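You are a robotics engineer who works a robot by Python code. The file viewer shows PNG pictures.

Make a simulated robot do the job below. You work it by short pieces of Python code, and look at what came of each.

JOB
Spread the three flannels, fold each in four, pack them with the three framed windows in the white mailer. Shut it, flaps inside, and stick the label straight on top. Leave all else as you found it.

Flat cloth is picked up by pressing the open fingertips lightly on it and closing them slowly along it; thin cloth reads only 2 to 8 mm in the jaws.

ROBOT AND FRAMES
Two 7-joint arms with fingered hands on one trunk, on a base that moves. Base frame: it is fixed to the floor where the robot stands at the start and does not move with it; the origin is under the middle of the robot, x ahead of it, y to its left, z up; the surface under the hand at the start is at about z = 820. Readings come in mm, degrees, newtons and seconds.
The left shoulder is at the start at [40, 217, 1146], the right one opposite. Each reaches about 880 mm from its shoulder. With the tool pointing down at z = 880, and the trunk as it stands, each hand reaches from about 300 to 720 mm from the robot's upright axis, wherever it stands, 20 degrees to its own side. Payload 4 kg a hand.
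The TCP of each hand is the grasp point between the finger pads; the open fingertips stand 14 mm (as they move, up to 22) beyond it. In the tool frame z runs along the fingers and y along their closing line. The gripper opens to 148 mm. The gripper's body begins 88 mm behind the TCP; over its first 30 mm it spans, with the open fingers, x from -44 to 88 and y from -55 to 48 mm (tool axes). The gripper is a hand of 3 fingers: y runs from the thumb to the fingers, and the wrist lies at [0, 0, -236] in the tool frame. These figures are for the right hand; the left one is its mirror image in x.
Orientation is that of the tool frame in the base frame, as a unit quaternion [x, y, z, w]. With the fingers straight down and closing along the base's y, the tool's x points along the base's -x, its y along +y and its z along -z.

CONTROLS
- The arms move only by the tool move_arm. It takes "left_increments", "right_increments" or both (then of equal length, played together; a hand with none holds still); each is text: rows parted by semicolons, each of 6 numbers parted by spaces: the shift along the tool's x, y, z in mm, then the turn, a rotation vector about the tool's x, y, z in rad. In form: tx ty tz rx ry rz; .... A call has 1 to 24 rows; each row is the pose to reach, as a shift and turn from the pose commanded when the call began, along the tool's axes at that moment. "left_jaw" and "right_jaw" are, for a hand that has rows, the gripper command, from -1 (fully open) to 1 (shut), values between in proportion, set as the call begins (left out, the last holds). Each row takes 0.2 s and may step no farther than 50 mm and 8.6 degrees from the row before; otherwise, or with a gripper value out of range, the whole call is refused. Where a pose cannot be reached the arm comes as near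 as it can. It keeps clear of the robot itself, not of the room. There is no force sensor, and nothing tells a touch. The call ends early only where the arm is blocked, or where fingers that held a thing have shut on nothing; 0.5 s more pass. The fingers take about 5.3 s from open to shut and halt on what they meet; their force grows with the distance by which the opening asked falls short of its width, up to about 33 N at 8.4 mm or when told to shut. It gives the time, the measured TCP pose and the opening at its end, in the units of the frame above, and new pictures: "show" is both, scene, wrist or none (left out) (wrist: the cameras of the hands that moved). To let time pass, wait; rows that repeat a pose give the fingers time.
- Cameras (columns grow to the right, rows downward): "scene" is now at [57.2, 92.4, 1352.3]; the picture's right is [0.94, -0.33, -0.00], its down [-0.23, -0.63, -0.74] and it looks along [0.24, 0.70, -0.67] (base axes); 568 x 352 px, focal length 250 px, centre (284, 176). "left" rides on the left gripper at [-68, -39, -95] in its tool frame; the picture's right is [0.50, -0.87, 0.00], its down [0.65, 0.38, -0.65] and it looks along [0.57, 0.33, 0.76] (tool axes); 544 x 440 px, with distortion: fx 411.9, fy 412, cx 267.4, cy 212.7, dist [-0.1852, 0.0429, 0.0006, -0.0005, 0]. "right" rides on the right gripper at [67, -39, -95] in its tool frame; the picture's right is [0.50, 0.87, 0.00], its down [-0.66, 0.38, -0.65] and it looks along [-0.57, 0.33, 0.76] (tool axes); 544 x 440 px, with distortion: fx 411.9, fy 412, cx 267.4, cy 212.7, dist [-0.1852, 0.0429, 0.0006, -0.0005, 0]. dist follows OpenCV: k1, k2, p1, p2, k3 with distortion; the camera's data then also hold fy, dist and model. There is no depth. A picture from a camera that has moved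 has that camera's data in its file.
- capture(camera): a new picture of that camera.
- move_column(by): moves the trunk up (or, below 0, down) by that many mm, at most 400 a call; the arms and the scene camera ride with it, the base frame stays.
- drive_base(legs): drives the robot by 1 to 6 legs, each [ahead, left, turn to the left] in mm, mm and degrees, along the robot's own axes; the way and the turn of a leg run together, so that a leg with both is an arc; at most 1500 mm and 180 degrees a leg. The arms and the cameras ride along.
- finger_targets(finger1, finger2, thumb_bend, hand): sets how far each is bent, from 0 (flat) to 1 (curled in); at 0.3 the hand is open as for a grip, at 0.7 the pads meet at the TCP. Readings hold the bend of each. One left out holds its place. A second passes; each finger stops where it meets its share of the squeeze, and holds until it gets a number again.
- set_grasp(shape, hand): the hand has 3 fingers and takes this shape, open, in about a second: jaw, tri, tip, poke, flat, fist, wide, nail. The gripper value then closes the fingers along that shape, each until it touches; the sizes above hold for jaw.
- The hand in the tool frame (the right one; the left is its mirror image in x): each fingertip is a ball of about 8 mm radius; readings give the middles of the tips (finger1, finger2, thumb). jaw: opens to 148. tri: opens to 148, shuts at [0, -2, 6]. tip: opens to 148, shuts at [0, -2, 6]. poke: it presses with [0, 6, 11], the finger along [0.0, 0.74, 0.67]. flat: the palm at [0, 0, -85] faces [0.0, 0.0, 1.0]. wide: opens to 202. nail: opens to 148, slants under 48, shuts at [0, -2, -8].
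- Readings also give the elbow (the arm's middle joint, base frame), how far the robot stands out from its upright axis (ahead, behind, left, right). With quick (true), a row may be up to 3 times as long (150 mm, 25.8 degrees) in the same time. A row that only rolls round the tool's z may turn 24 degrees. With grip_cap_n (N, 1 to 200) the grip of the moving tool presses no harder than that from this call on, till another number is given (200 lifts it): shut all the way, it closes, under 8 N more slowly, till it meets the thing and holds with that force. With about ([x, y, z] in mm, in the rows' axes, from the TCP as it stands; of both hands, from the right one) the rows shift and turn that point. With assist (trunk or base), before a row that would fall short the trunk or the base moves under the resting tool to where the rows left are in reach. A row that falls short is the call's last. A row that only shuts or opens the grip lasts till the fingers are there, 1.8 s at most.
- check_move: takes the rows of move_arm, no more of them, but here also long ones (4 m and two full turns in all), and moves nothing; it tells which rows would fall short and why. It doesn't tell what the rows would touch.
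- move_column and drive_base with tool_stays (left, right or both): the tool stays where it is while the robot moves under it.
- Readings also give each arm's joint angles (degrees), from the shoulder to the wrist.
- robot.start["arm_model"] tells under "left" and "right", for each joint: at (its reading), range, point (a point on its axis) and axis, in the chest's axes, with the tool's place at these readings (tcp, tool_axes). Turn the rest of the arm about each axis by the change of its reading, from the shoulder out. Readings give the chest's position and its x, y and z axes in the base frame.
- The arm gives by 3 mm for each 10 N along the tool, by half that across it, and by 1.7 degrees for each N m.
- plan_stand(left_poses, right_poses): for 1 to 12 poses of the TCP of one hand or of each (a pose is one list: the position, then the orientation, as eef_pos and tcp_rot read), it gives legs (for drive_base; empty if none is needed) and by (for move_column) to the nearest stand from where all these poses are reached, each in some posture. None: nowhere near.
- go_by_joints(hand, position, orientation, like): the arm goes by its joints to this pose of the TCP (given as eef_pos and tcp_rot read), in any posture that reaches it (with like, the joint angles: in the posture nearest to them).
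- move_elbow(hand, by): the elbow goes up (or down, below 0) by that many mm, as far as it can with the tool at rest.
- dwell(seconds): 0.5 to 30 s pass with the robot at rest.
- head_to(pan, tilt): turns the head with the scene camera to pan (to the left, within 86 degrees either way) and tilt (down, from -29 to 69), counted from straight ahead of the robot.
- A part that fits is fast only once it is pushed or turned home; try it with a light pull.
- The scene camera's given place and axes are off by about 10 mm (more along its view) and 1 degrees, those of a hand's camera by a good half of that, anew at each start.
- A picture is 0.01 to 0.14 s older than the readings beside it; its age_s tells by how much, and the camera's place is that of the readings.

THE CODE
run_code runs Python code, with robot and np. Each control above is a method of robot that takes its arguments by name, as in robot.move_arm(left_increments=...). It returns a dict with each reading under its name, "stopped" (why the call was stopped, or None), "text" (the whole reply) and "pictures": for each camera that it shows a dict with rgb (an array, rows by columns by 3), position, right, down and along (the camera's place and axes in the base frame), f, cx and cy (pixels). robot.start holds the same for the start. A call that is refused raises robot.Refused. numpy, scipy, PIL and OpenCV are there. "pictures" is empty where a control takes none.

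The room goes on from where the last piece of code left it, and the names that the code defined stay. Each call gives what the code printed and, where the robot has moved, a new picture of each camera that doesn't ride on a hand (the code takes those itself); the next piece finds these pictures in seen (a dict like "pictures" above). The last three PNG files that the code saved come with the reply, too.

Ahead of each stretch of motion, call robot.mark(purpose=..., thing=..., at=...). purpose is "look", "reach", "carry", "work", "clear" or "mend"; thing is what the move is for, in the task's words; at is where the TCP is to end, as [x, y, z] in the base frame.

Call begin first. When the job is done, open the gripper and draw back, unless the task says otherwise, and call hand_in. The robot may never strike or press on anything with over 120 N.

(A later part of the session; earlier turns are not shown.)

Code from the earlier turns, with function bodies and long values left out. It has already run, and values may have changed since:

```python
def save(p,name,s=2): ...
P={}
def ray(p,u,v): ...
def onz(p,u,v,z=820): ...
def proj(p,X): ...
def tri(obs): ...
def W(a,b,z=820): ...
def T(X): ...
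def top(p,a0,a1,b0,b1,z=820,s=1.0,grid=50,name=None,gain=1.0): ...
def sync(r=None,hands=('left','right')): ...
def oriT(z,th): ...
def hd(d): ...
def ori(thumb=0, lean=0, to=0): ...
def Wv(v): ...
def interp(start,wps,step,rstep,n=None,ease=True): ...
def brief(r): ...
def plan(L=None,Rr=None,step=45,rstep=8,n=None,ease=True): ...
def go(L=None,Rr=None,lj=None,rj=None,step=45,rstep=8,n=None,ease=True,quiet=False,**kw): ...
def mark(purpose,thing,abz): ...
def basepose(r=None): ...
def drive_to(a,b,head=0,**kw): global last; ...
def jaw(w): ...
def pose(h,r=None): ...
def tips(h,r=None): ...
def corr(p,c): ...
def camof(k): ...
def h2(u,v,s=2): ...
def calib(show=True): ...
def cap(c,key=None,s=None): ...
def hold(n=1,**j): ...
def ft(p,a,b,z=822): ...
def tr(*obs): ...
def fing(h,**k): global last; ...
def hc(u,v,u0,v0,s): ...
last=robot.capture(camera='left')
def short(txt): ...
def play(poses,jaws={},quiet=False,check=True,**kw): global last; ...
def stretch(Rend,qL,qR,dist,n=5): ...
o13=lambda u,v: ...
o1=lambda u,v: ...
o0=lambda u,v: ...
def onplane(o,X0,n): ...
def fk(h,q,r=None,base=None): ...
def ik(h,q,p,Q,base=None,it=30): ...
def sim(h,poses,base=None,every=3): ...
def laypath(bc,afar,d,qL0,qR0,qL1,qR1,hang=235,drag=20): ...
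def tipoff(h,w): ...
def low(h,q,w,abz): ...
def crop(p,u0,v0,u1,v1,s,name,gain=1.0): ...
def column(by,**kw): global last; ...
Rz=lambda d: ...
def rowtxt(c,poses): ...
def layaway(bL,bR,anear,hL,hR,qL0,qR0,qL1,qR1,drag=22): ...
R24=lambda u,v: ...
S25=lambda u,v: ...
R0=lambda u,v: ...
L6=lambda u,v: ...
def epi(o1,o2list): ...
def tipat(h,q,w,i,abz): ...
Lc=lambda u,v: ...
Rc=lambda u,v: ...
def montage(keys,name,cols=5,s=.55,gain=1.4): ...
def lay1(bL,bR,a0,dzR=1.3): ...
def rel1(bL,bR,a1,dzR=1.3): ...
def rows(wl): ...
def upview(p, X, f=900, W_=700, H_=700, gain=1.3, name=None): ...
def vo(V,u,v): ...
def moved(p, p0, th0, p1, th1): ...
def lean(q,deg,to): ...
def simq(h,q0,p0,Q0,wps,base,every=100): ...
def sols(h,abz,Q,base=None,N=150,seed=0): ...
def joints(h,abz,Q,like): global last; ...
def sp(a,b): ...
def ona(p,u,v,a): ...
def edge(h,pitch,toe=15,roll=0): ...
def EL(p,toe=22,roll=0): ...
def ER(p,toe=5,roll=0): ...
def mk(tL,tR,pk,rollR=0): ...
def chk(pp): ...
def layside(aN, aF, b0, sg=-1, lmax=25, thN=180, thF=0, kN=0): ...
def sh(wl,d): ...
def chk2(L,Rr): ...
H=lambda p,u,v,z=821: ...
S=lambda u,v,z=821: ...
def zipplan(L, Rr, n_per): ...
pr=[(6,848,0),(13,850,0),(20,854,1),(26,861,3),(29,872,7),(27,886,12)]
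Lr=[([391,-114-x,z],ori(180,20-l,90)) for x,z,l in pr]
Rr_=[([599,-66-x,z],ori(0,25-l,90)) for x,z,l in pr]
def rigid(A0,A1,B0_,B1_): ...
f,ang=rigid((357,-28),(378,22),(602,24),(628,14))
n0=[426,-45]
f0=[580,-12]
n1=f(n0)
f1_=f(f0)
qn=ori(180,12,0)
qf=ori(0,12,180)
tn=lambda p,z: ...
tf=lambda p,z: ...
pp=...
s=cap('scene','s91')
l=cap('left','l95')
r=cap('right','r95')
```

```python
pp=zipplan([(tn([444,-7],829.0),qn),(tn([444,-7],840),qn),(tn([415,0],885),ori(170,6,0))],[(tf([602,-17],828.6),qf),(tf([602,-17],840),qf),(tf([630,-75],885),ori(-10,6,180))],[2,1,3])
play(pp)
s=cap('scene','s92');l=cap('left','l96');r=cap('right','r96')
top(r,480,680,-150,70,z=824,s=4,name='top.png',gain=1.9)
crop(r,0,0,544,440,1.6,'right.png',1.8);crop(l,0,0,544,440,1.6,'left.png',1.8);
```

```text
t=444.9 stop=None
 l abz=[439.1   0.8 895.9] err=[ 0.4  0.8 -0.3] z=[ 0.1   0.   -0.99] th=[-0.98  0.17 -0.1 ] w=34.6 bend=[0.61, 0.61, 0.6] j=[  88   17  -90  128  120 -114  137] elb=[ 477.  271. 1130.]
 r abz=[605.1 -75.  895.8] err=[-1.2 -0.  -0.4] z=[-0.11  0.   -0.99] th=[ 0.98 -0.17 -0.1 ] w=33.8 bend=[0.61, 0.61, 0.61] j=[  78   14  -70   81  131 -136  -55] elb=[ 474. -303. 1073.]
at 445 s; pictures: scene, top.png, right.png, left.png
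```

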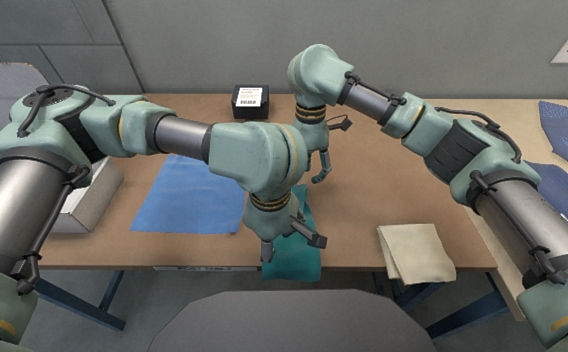

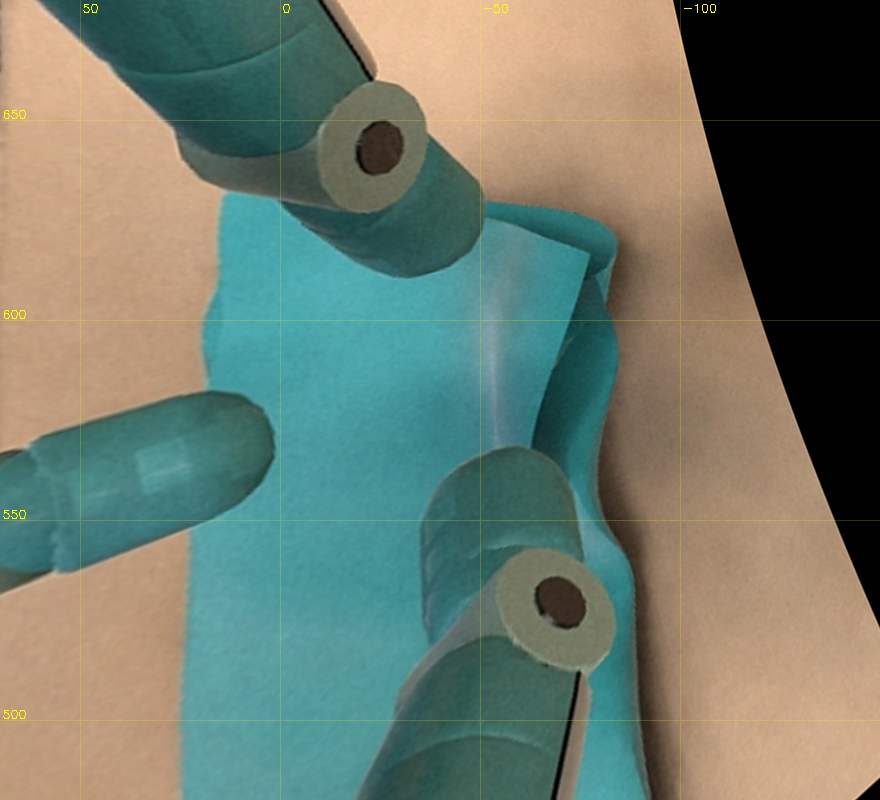

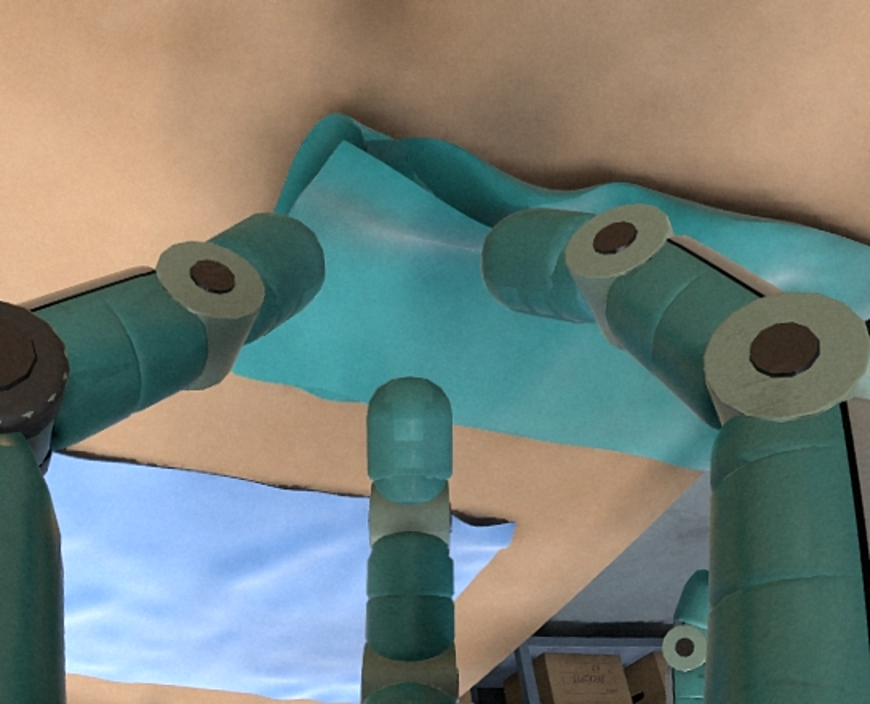

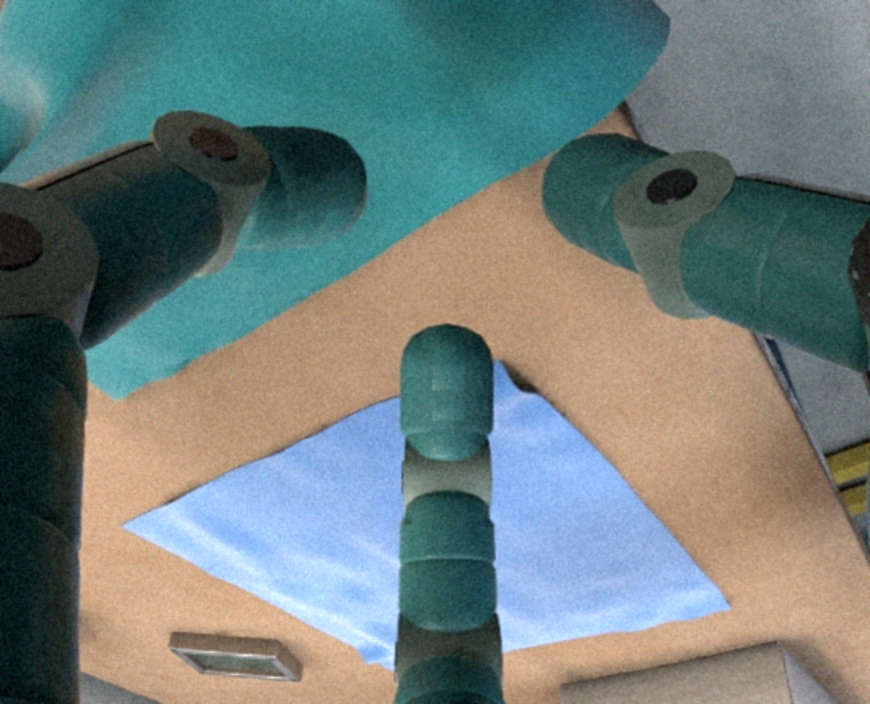

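```python
s=P['s92'];l=P['l96'];r=P['r96']
H=lambda p,u,v,z=821,k=1.6: T(onz(p,u/k,v/k,z)).round(1)
print('blue by left cam NL,FL,FR,NR',H(l,730,606),H(l,390,668),H(l,122,525),H(l,500,362))
top(s,330,800,-150,400,s=1.8,name='top.png',gain=1.2)
B0=np.array(basepose()[0]); B1=np.array([80,232.]); dB=B1-B0
qN=ori(177,1.5,177); qF=ori(-3,1.5,-3)
Ln,Rn=layside(398,600,275)
L=sh([([498,210,895],qN),([498,210,835],qN),([498,210,835],qN),([398,275,955],ori(180))]+Ln+[([398,135,850],ori(180,22,90))],dB)
Rr=sh([([700,200,900],qF),([700,200,900],qF),([712,200,835],qF),([600,275,955],ori(0))]+Rn+[([600,135,850],ori(0,25,90))],dB)
print(dB,chk2(L,Rr))
```

```text
blue by left cam NL,FL,FR,NR [498.2 338.8 821. ] [749. 315. 821.] [732.9  76.2 821. ] [488.5  87.7 821. ]
[ -0.57997106 256.15425974] ['every row is in reach']
at 445 s; pictures: scene, top.png
```

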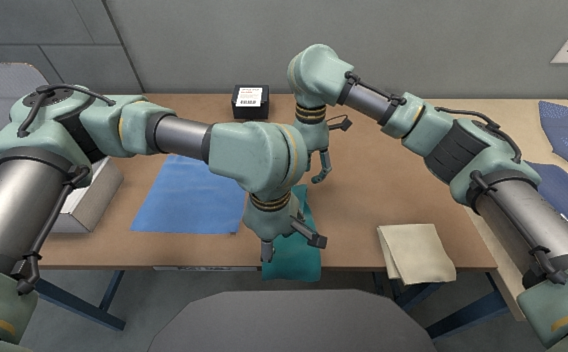

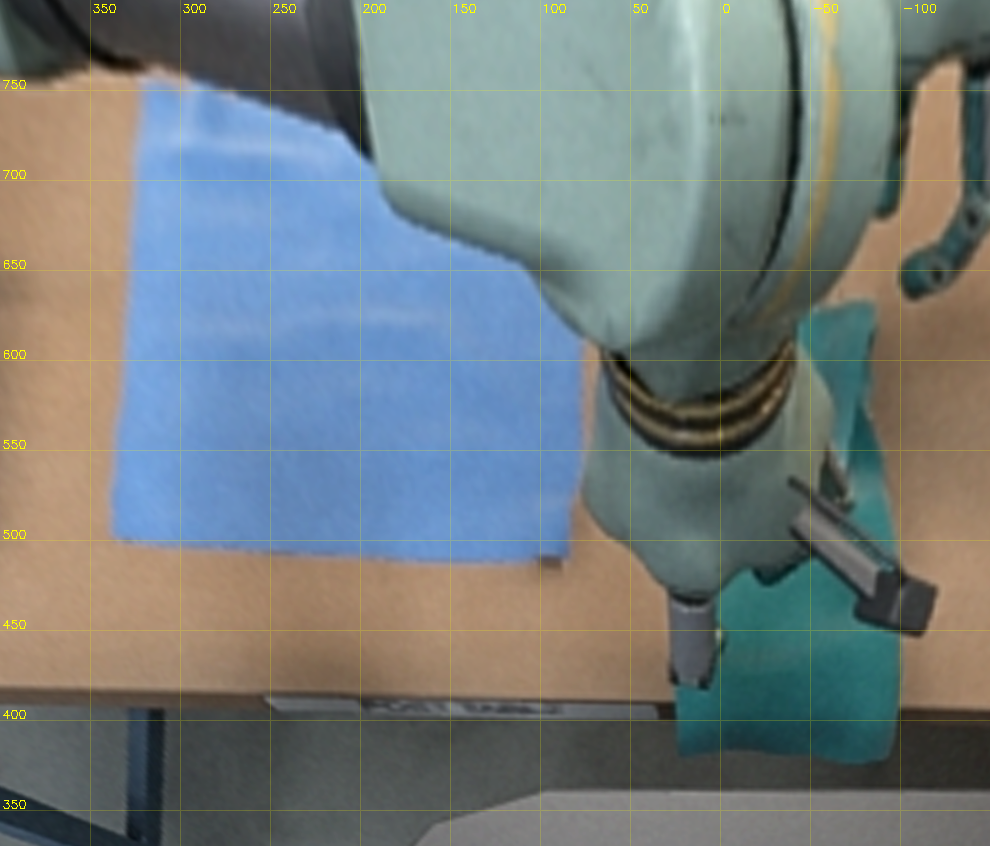

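```python
mark('reach','blue flannel',[497,210,835])
drive_to(*B1)
go([([480,225,880],ori(175,3,177),25),([497,210,856],qN,20),([497,210,842],qN,8)],[([690,200,897],qF)],lj=jaw(68),rj=jaw(68),n=7)
l=cap('left','l97');r=cap('right','r97');s=cap('scene','s93')
top(s,440,800,40,380,s=2.2,name='top.png',gain=1.2);save(l,'left.png',1.3);save(r,'right.png',1.3)
print([T(t).round(1) for t in tips('left')])
```

```text
t=447.2 stop=None
 l abz=[439.4 256.9 896. ] err=[0. 0. 0.] z=[ 0.1  -0.   -0.99] th=[-0.98  0.18 -0.1 ] w=34.6 bend=[0.61, 0.61, 0.6] j=[  88   17  -90  128  120 -114  138] elb=[ 478.  526. 1130.]
 r abz=[605.2 180.9 895.8] err=[0. 0. 0.] z=[-0.11  0.   -0.99] th=[ 0.98 -0.17 -0.1 ] w=33.8 bend=[0.61, 0.61, 0.61] j=[  78   14  -70   81  131 -136  -55] elb=[ 473.  -47. 1073.]
(array([ 80.2589166 , 233.96043748]), 0.10000000000000142) [610.0, 280.0, 360.0, 350.0]
t=449.2 stop=None
 l abz=[497.2 209.3 841.8] err=[ 0.2 -0.7 -0.2] z=[-0.03  0.   -1.  ] th=[-1.    0.05  0.03] w=67.6 bend=[0.52, 0.52, 0.51] j=[  80   11  -88  104  118 -112  126] elb=[ 479.  488. 1077.]
 r abz=[689.9 198.9 896.7] err=[-0.1 -1.1 -0.3] z=[ 0.02 -0.   -1.  ] th=[ 1.   -0.06  0.02] w=67.6 bend=[0.52, 0.52, 0.52] j=[  76    3  -60   59  111 -135  -79] elb=[ 478.   18. 1069.]
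[array([516.7, 172.4, 835.8]), array([520.1, 243.5, 835.7]), array([454.8, 212.1, 836.8])]
at 449 s; pictures: scene, top.png, left.png, right.png
```

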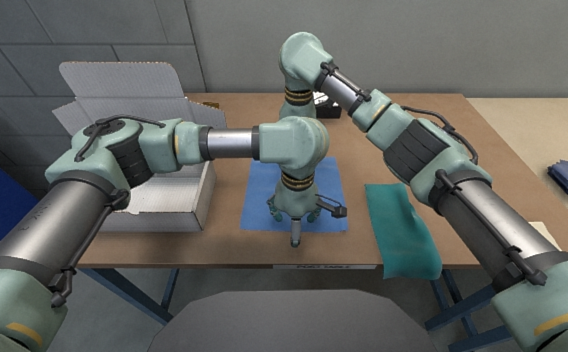

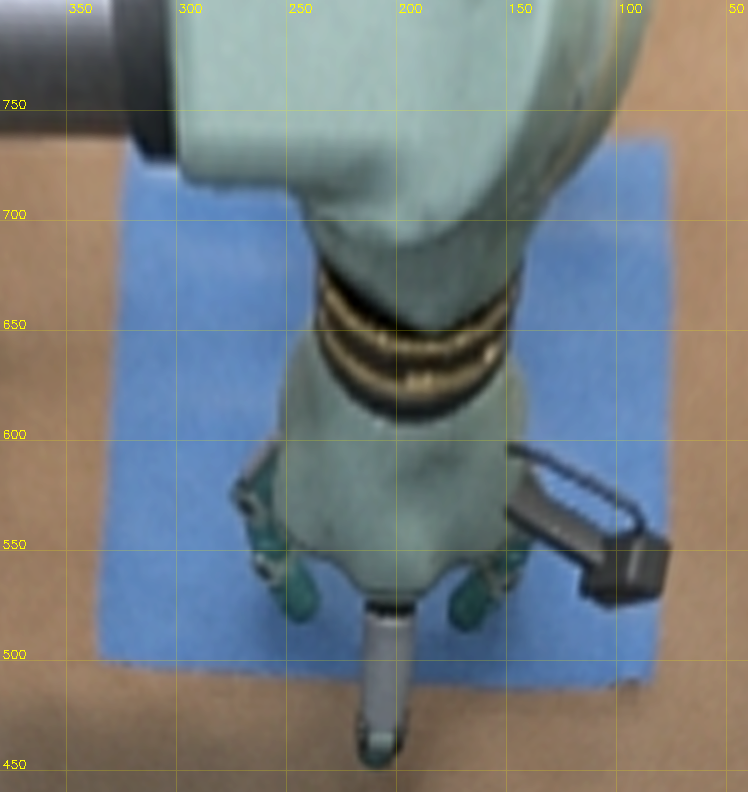

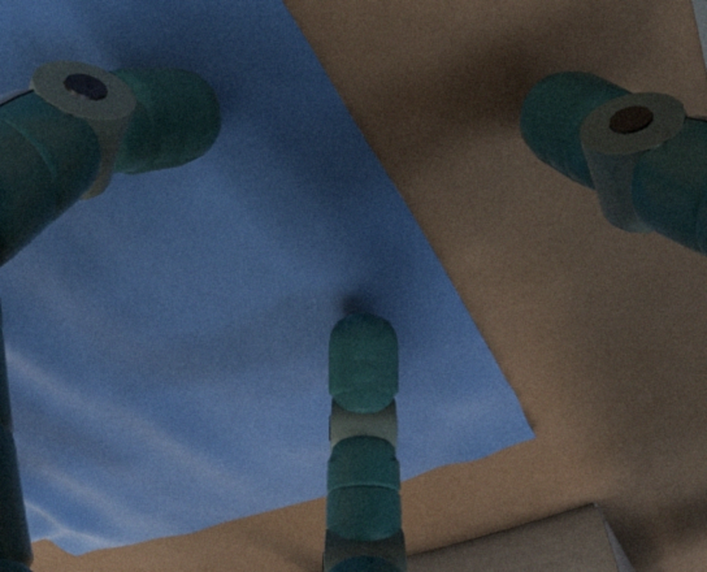

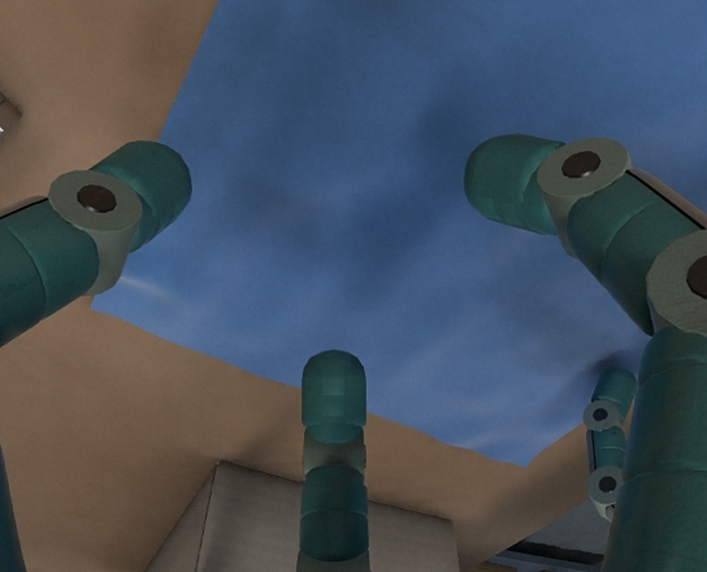

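```python
go([([497,211.5,834.3],qN,5)])
print([T(t).round(1) for t in tips('left')])
fing('left',finger1=.76,finger2=.76)
l=cap('left','l98');r=cap('right','r98');s=cap('scene','s94')
top(s,440,800,40,380,s=2.2,name='top.png',gain=1.2);crop(l,0,0,544,440,1.6,'left.png',1.8);crop(r,0,0,544,440,1.6,'right.png',1.6);
```

```text
t=450.1 stop=None
 l abz=[497.5 210.4 836. ] err=[ 0.5 -1.1  1.7] z=[-0.02  0.   -1.  ] th=[-1.    0.05  0.02] w=68.1 bend=[0.52, 0.52, 0.51] j=[  79   11  -89  104  117 -112  126] elb=[ 478.  489. 1072.]
 r abz=[689.6 198.4 896.7] err=[-0.4 -1.6 -0.3] z=[ 0.02 -0.01 -1.  ] th=[ 1.   -0.06  0.02] w=67.6 bend=[0.52, 0.52, 0.52] j=[  76    3  -60   60  111 -135  -79] elb=[ 478.   18. 1069.]
[array([517. , 173.5, 830. ]), array([520.4, 244.6, 830. ]), array([455.1, 213.2, 830.8])]
t=451.4 stop=None
 l abz=[497.  210.7 834.3] err=[ 0.  -0.8  0. ] z=[-0.03 -0.   -1.  ] th=[-1.    0.05  0.02] w=26.3 bend=[0.73, 0.7, 0.51] j=[  79   12  -89  104  117 -112  125] elb=[ 478.  489. 1071.]
 r abz=[689.9 198.7 896.7] err=[-0.1 -1.3 -0.3] z=[ 0.02 -0.01 -1.  ] th=[ 1.   -0.06  0.02] w=67.6 bend=[0.52, 0.52, 0.52] j=[  76    3  -60   60  111 -135  -79] elb=[ 478.   18. 1069.]
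[[-4.0, -1.4, 0.7], [9.4, 3.2, 3.4], [0.5, -42.3, 6.1]]
at 452 s; pictures: scene, top.png, left.png, right.png
```

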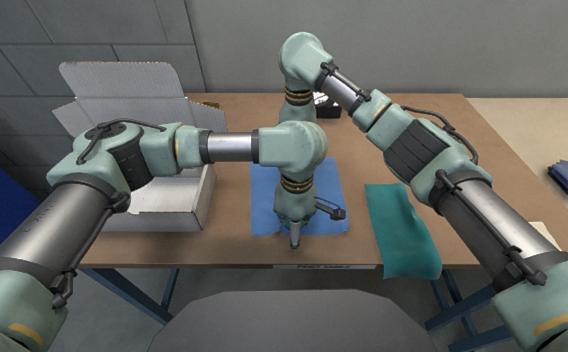

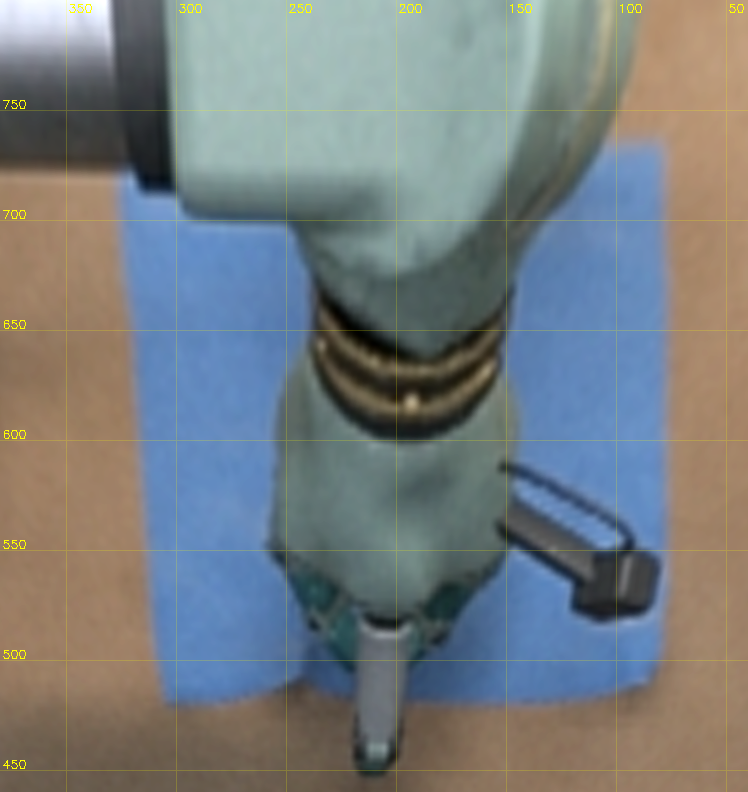

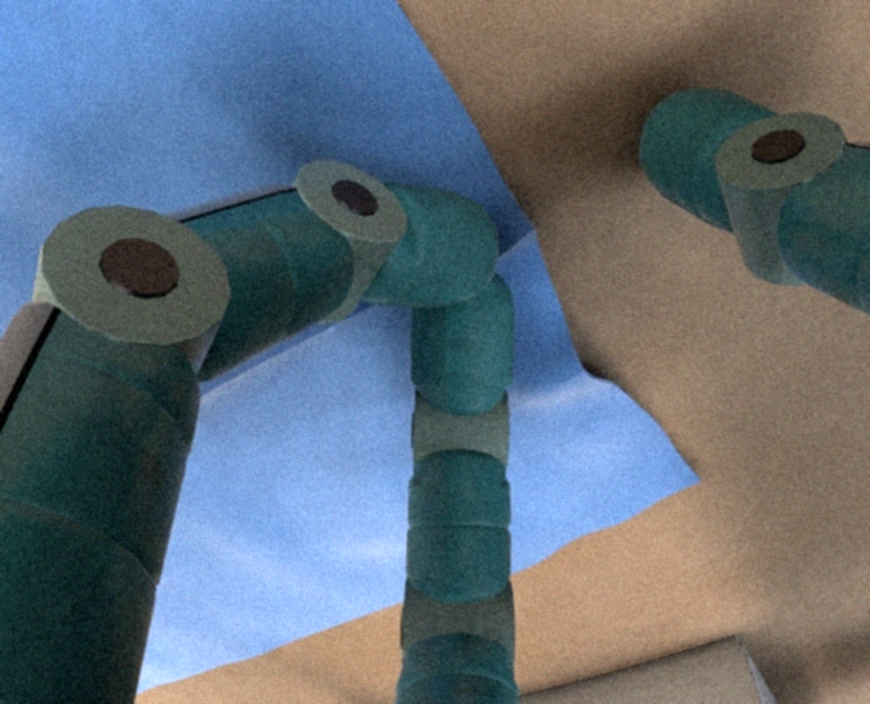

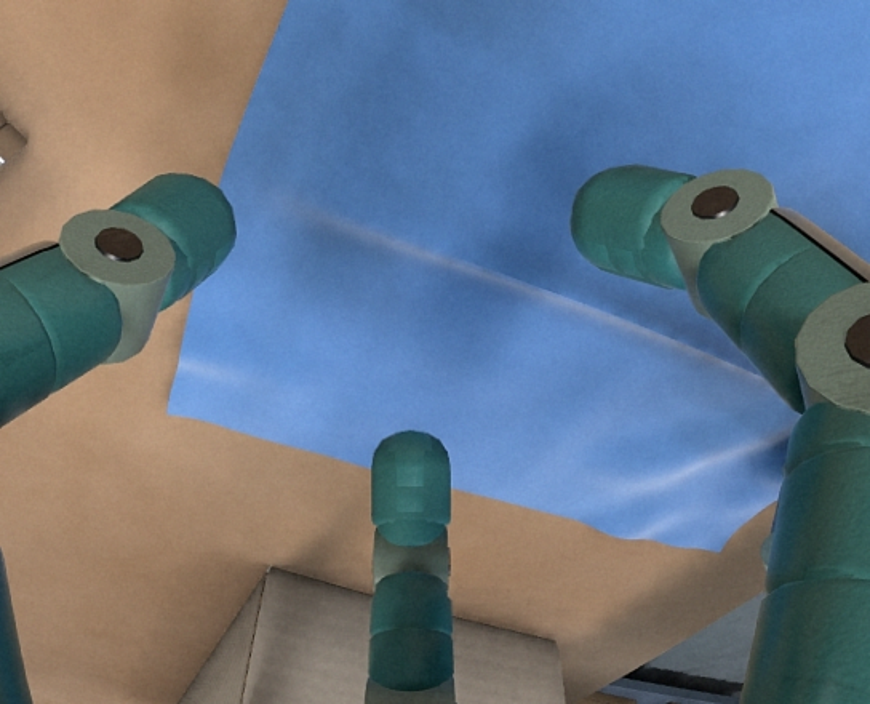

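```python
mark('mend','blue flannel',[497,211.5,834])
go([([497,211.5,837.5],qN,5)],quiet=True)
fing('left',finger1=.51,finger2=.69)
qN2=lean(qN,2.2,90)
go([([497,211.5,834.6],qN2,5)])
print([T(t).round(1) for t in tips('left')])
fing('left',finger1=.76,finger2=.72)
l=cap('left','l99');r=cap('right','r99');s=cap('scene','s95')
top(s,440,800,40,380,s=2.2,name='top.png',gain=1.2);crop(l,0,0,544,440,1.6,'left.png',1.8);crop(r,0,0,544,440,1.6,'right.png',1.6);
```

```text
t=453.3 stop=None
 l abz=[497.1 210.6 837. ] err=[ 0.1 -0.9 -0.5] z=[-0.03  0.   -1.  ] th=[-1.    0.05  0.03] w=58.5 bend=[0.51, 0.69, 0.51] j=[  79   12  -89  104  117 -112  126] elb=[ 479.  490. 1073.]
 r abz=[689.9 198.7 896.6] err=[-0.1 -1.3 -0.4] z=[ 0.02 -0.01 -1.  ] th=[ 1.   -0.06  0.02] w=67.6 bend=[0.52, 0.52, 0.52] j=[  76    3  -60   60  111 -135  -79] elb=[ 478.   18. 1069.]
[[-37.3, 21.7, 6.2], [9.6, 5.5, 6.4], [0.5, -42.3, 6.1]]
t=454.1 stop=None
 l abz=[497.2 209.4 836.8] err=[ 0.2 -2.1  2.2] z=[-0.02  0.03 -1.  ] th=[-1.    0.05  0.03] w=58.0 bend=[0.52, 0.69, 0.51] j=[  80   10  -90  102  118 -112  126] elb=[ 480.  480. 1079.]
 r abz=[689.7 198.5 896.7] err=[-0.3 -1.5 -0.3] z=[ 0.02 -0.01 -1.  ] th=[ 1.   -0.06  0.02] w=67.6 bend=[0.52, 0.52, 0.52] j=[  76    3  -60   59  111 -134  -79] elb=[ 478.   18. 1069.]
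[array([516.3, 172.9, 830.2]), array([503.1, 218.9, 830.6]), array([454.9, 212.3, 831.8])]
t=455.4 stop=None
 l abz=[496.8 209.8 835.2] err=[-0.2 -1.7  0.6] z=[-0.03  0.04 -1.  ] th=[-1.    0.05  0.03] w=28.9 bend=[0.72, 0.72, 0.51] j=[  80   10  -90  102  118 -113  126] elb=[ 481.  479. 1079.]
 r abz=[689.7 198.4 896.8] err=[-0.3 -1.6 -0.2] z=[ 0.02 -0.   -1.  ] th=[ 1.   -0.06  0.02] w=67.6 bend=[0.52, 0.52, 0.52] j=[  76    3  -60   60  111 -135  -79] elb=[ 478.   18. 1069.]
[[-5.9, 0.7, 1.8], [6.7, 0.2, 3.9], [0.5, -42.3, 6.1]]
at 456 s; pictures: scene, top.png, left.png, right.png
```

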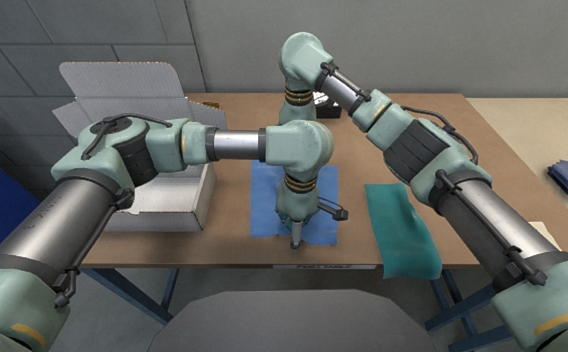

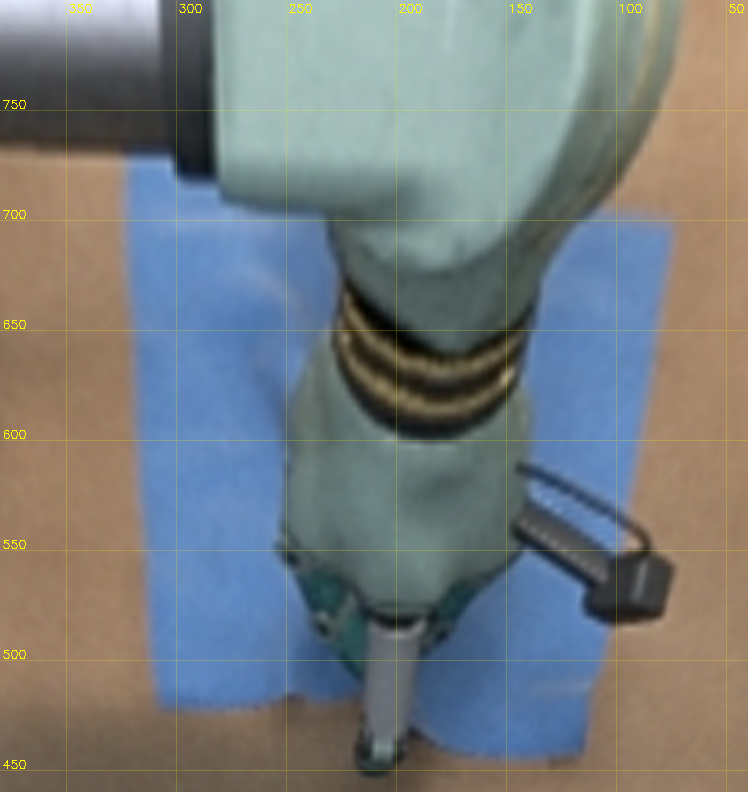

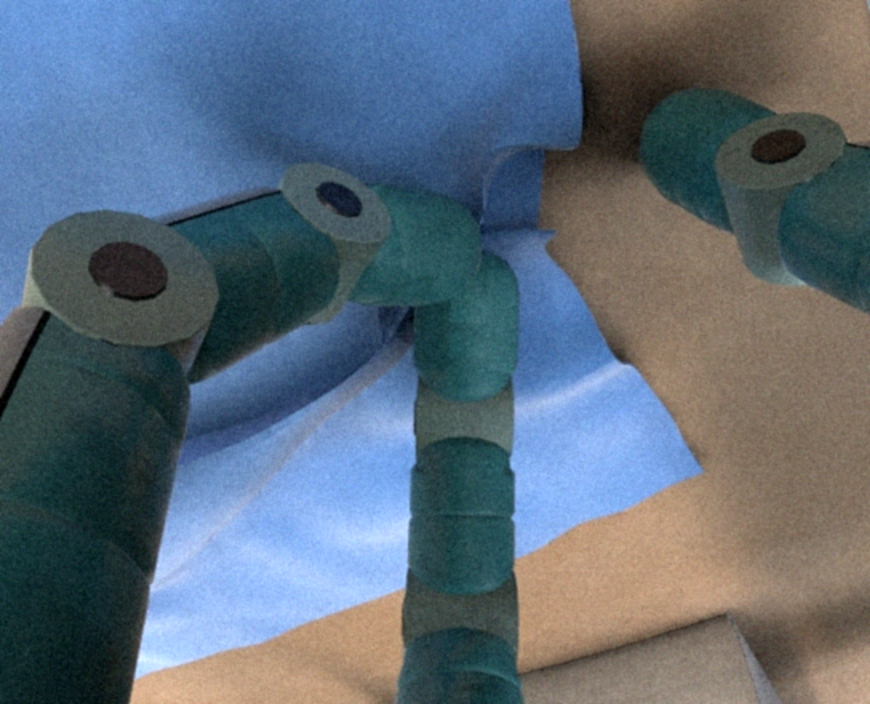

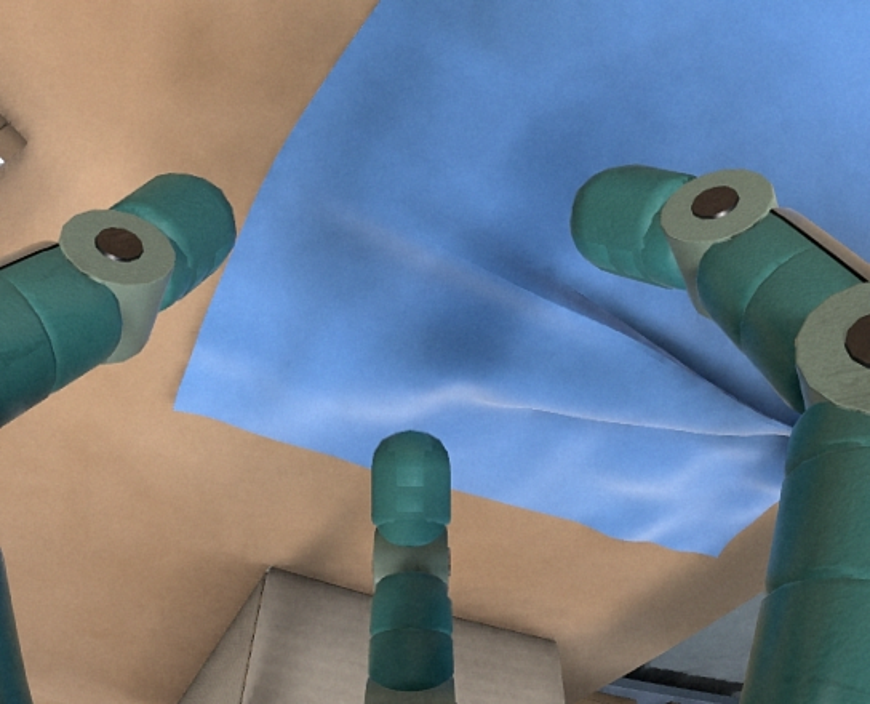

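```python
go([([497,211.5,847],qN2,7)])
print(last['left_fingertips'])
l=cap('left','l100');r=cap('right','r100');s=cap('scene','s96')
top(s,440,800,40,380,s=2.2,name='top.png',gain=1.2);crop(l,100,40,480,340,2.4,'left.png',1.8);crop(r,0,0,544,440,1.6,'right.png',1.6);
```

```text
t=456.5 stop=None
 l abz=[497.3 210.9 846.3] err=[ 0.3 -0.6 -0.7] z=[-0.03  0.04 -1.  ] th=[-1.    0.05  0.03] w=27.8 bend=[0.73, 0.71, 0.51] j=[  82   10  -90  103  120 -113  127] elb=[ 482.  480. 1089.]
 r abz=[689.8 198.7 896.7] err=[-0.2 -1.3 -0.3] z=[ 0.02 -0.01 -1.  ] th=[ 1.   -0.06  0.02] w=67.6 bend=[0.52, 0.52, 0.52] j=[  76    3  -60   60  111 -135  -79] elb=[ 478.   18. 1069.]
[[-3.5, 0.3, 1.4], [6.7, 0.0, 4.5], [0.5, -42.3, 6.1]]
at 457 s; pictures: scene, top.png, left.png, right.png
```

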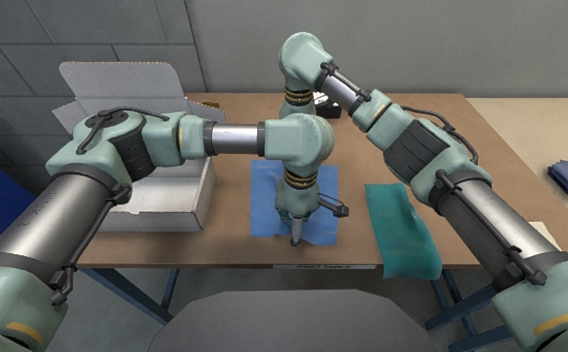

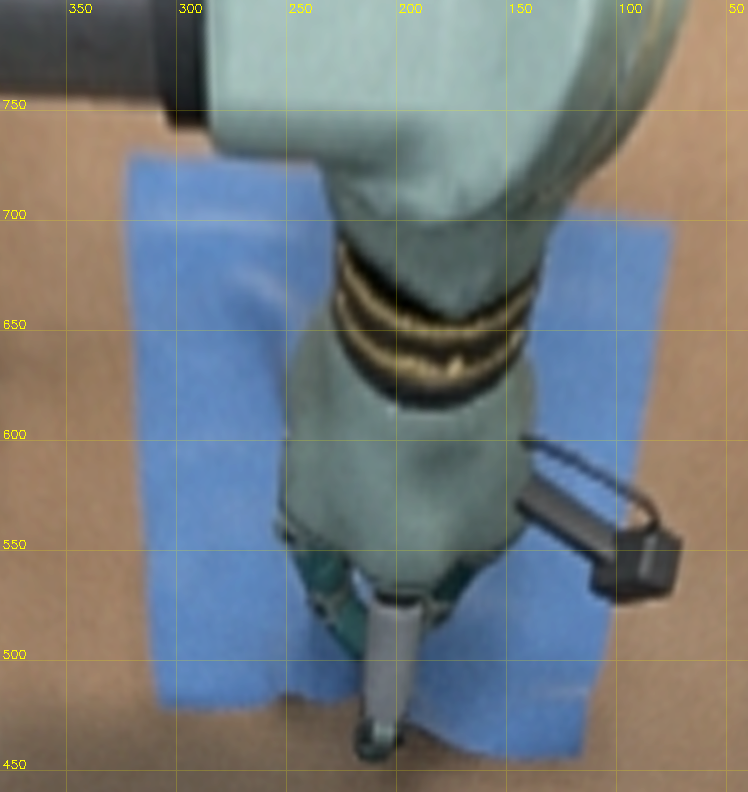

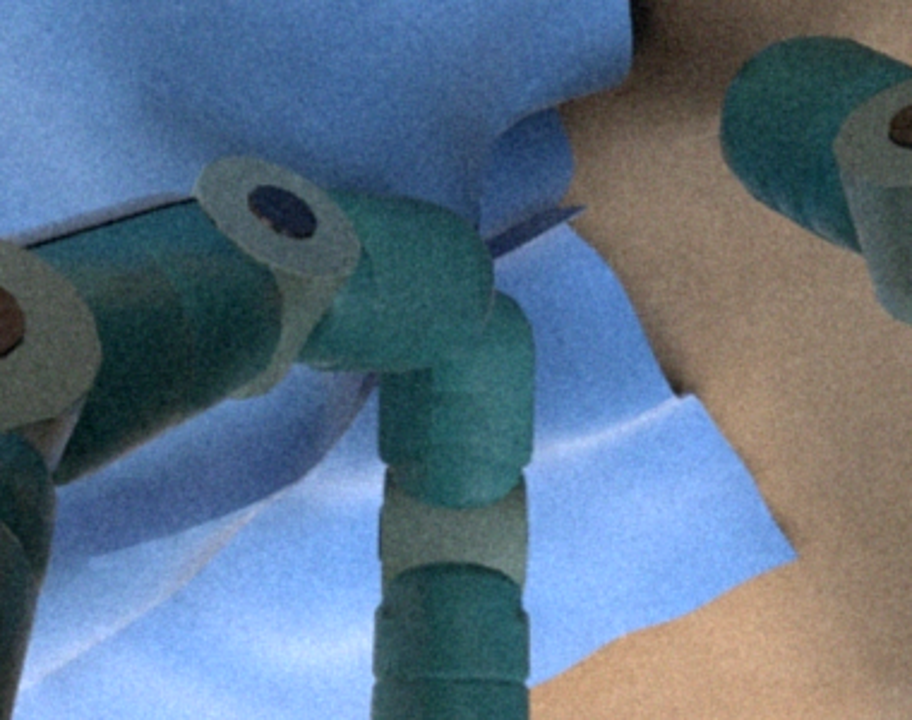

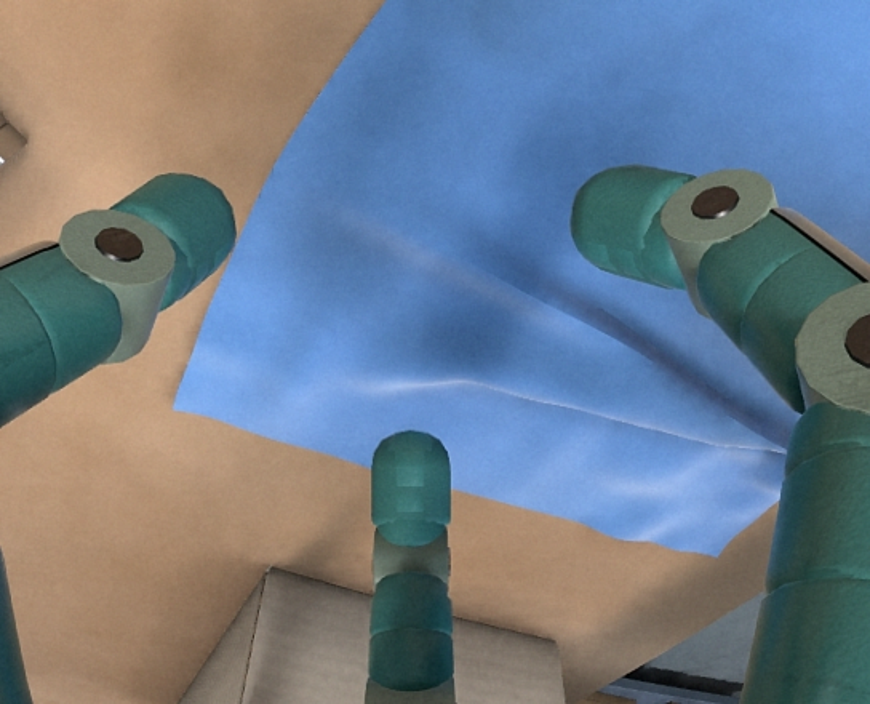

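```python
l=P['l100'];l9=P['l99']
c=lambda u,v:(100+u/2.4,40+v/2.4)
X,e=tri([(l,*c(585,205)),(l9,556/1.6,233/1.6)]);print('sharp tip',T(X).round(1),e)
X,e=tri([(l,*c(632,75)),(l9,581/1.6,148/1.6)]);print('hump',T(X).round(1),e)
for n,(u,v) in dict(foot=(570,225),valley=(556,105),valley2=(573,180),small=(690,397),NL=(797,555)).items(): print(n,T(onz(l,*c(u,v),821)).round(1))
top(l,440,620,130,330,z=828,s=4.5,name='left.png',gain=1.8);top(P['r100'],470,760,100,340,z=826,s=3.2,name='right.png',gain=1.6);
```

```text
sharp tip [479.9 235.9 803.3] [array([-0.8,  0.2]), array([ 0.9, -0.2])]
hump [465.9 210.4 822. ] [array([-4.2,  0. ]), array([ 4.5, -0. ])]
foot [481.  226.5 821. ]
valley [474.6 210.  821. ]
valley2 [477.6 220.6 821. ]
small [478.9 265.1 821. ]
NL [476.  315.3 821. ]
at 457 s; pictures: left.png, right.png
```

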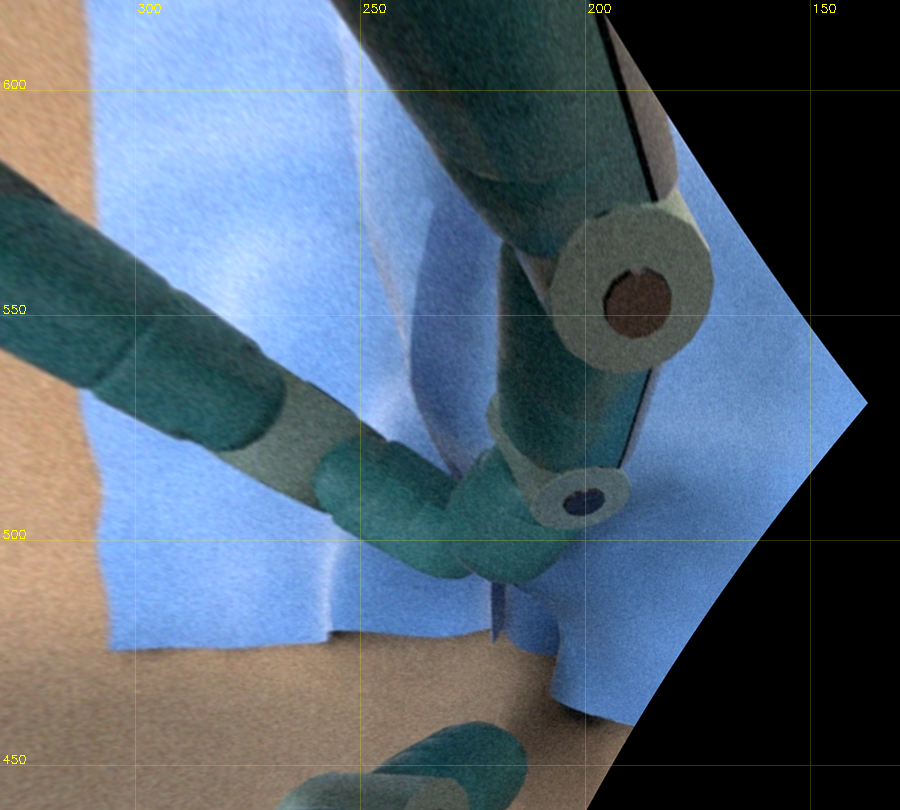

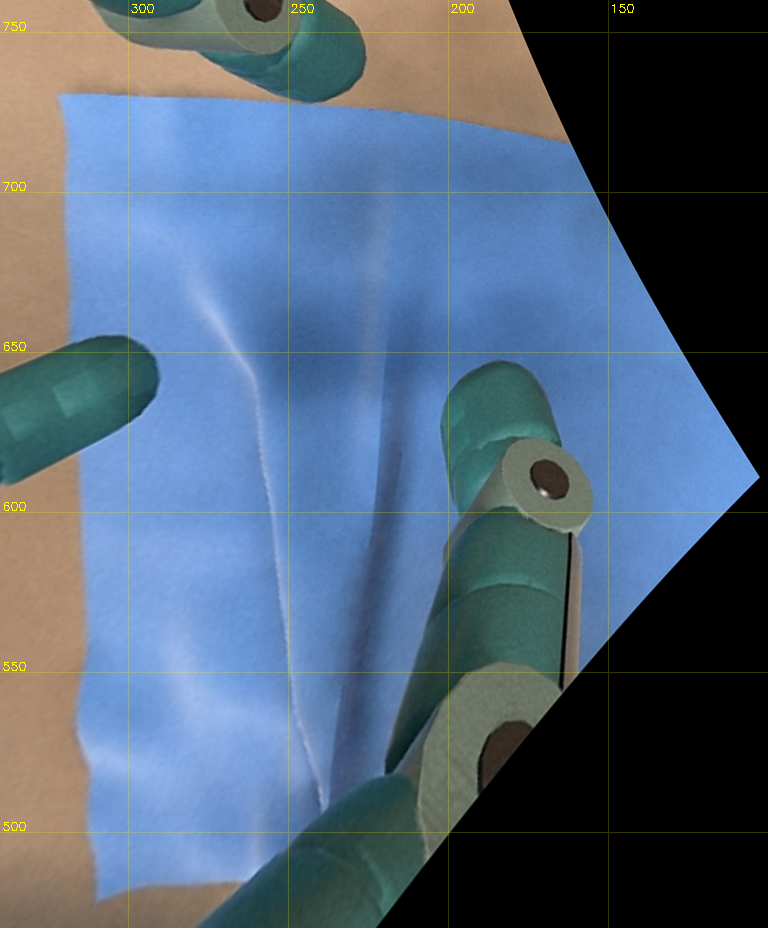

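```python
qN3=lean(qN,1.3,90)
go([([497,209.5,846],qN3)],lj=jaw(42),n=3,quiet=True)
go([([497,209.5,834.0],qN3,6)])
print([T(t).round(1) for t in tips('left')])
fing('left',finger1=.74,finger2=.74)
l=cap('left','l101');r=cap('right','r101');s=cap('scene','s97')
top(s,440,800,40,380,s=2.2,name='top.png',gain=1.2);crop(l,100,40,480,340,2.4,'left.png',1.8);crop(r,0,0,544,440,1.6,'right.png',1.6);
```

```text
t=458.5 stop=None
 l abz=[497.3 207.6 836. ] err=[ 0.3 -1.9  2. ] z=[-0.03  0.02 -1.  ] th=[-1.    0.05  0.03] w=43.2 bend=[0.59, 0.59, 0.58] j=[  79   10  -89  102  118 -113  126] elb=[ 480.  482. 1074.]
 r abz=[689.7 198.5 896.8] err=[-0.3 -1.5 -0.2] z=[ 0.02 -0.   -1.  ] th=[ 1.   -0.06  0.02] w=67.6 bend=[0.52, 0.52, 0.52] j=[  76    3  -60   60  111 -134  -79] elb=[ 478.   18. 1069.]
[array([509.4, 182.1, 829.7]), array([514.2, 233.2, 830.1]), array([468. , 208.7, 831.3])]
t=459.6 stop=None
 l abz=[497.5 208.2 834.5] err=[ 0.5 -1.3  0.5] z=[-0.03  0.02 -1.  ] th=[-1.    0.05  0.03] w=19.0 bend=[0.7, 0.71, 0.58] j=[  79   10  -89  102  118 -113  126] elb=[ 480.  482. 1073.]
 r abz=[689.9 198.8 896.6] err=[-0.1 -1.2 -0.4] z=[ 0.02 -0.01 -1.  ] th=[ 1.   -0.06  0.02] w=67.6 bend=[0.52, 0.52, 0.52] j=[  76    3  -60   60  111 -134  -79] elb=[ 478.   18. 1069.]
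[[-8.3, 4.4, 4.9], [6.9, 2.1, 4.3], [-0.5, -29.2, 5.5]]
at 460 s; pictures: scene, top.png, left.png, right.png
```

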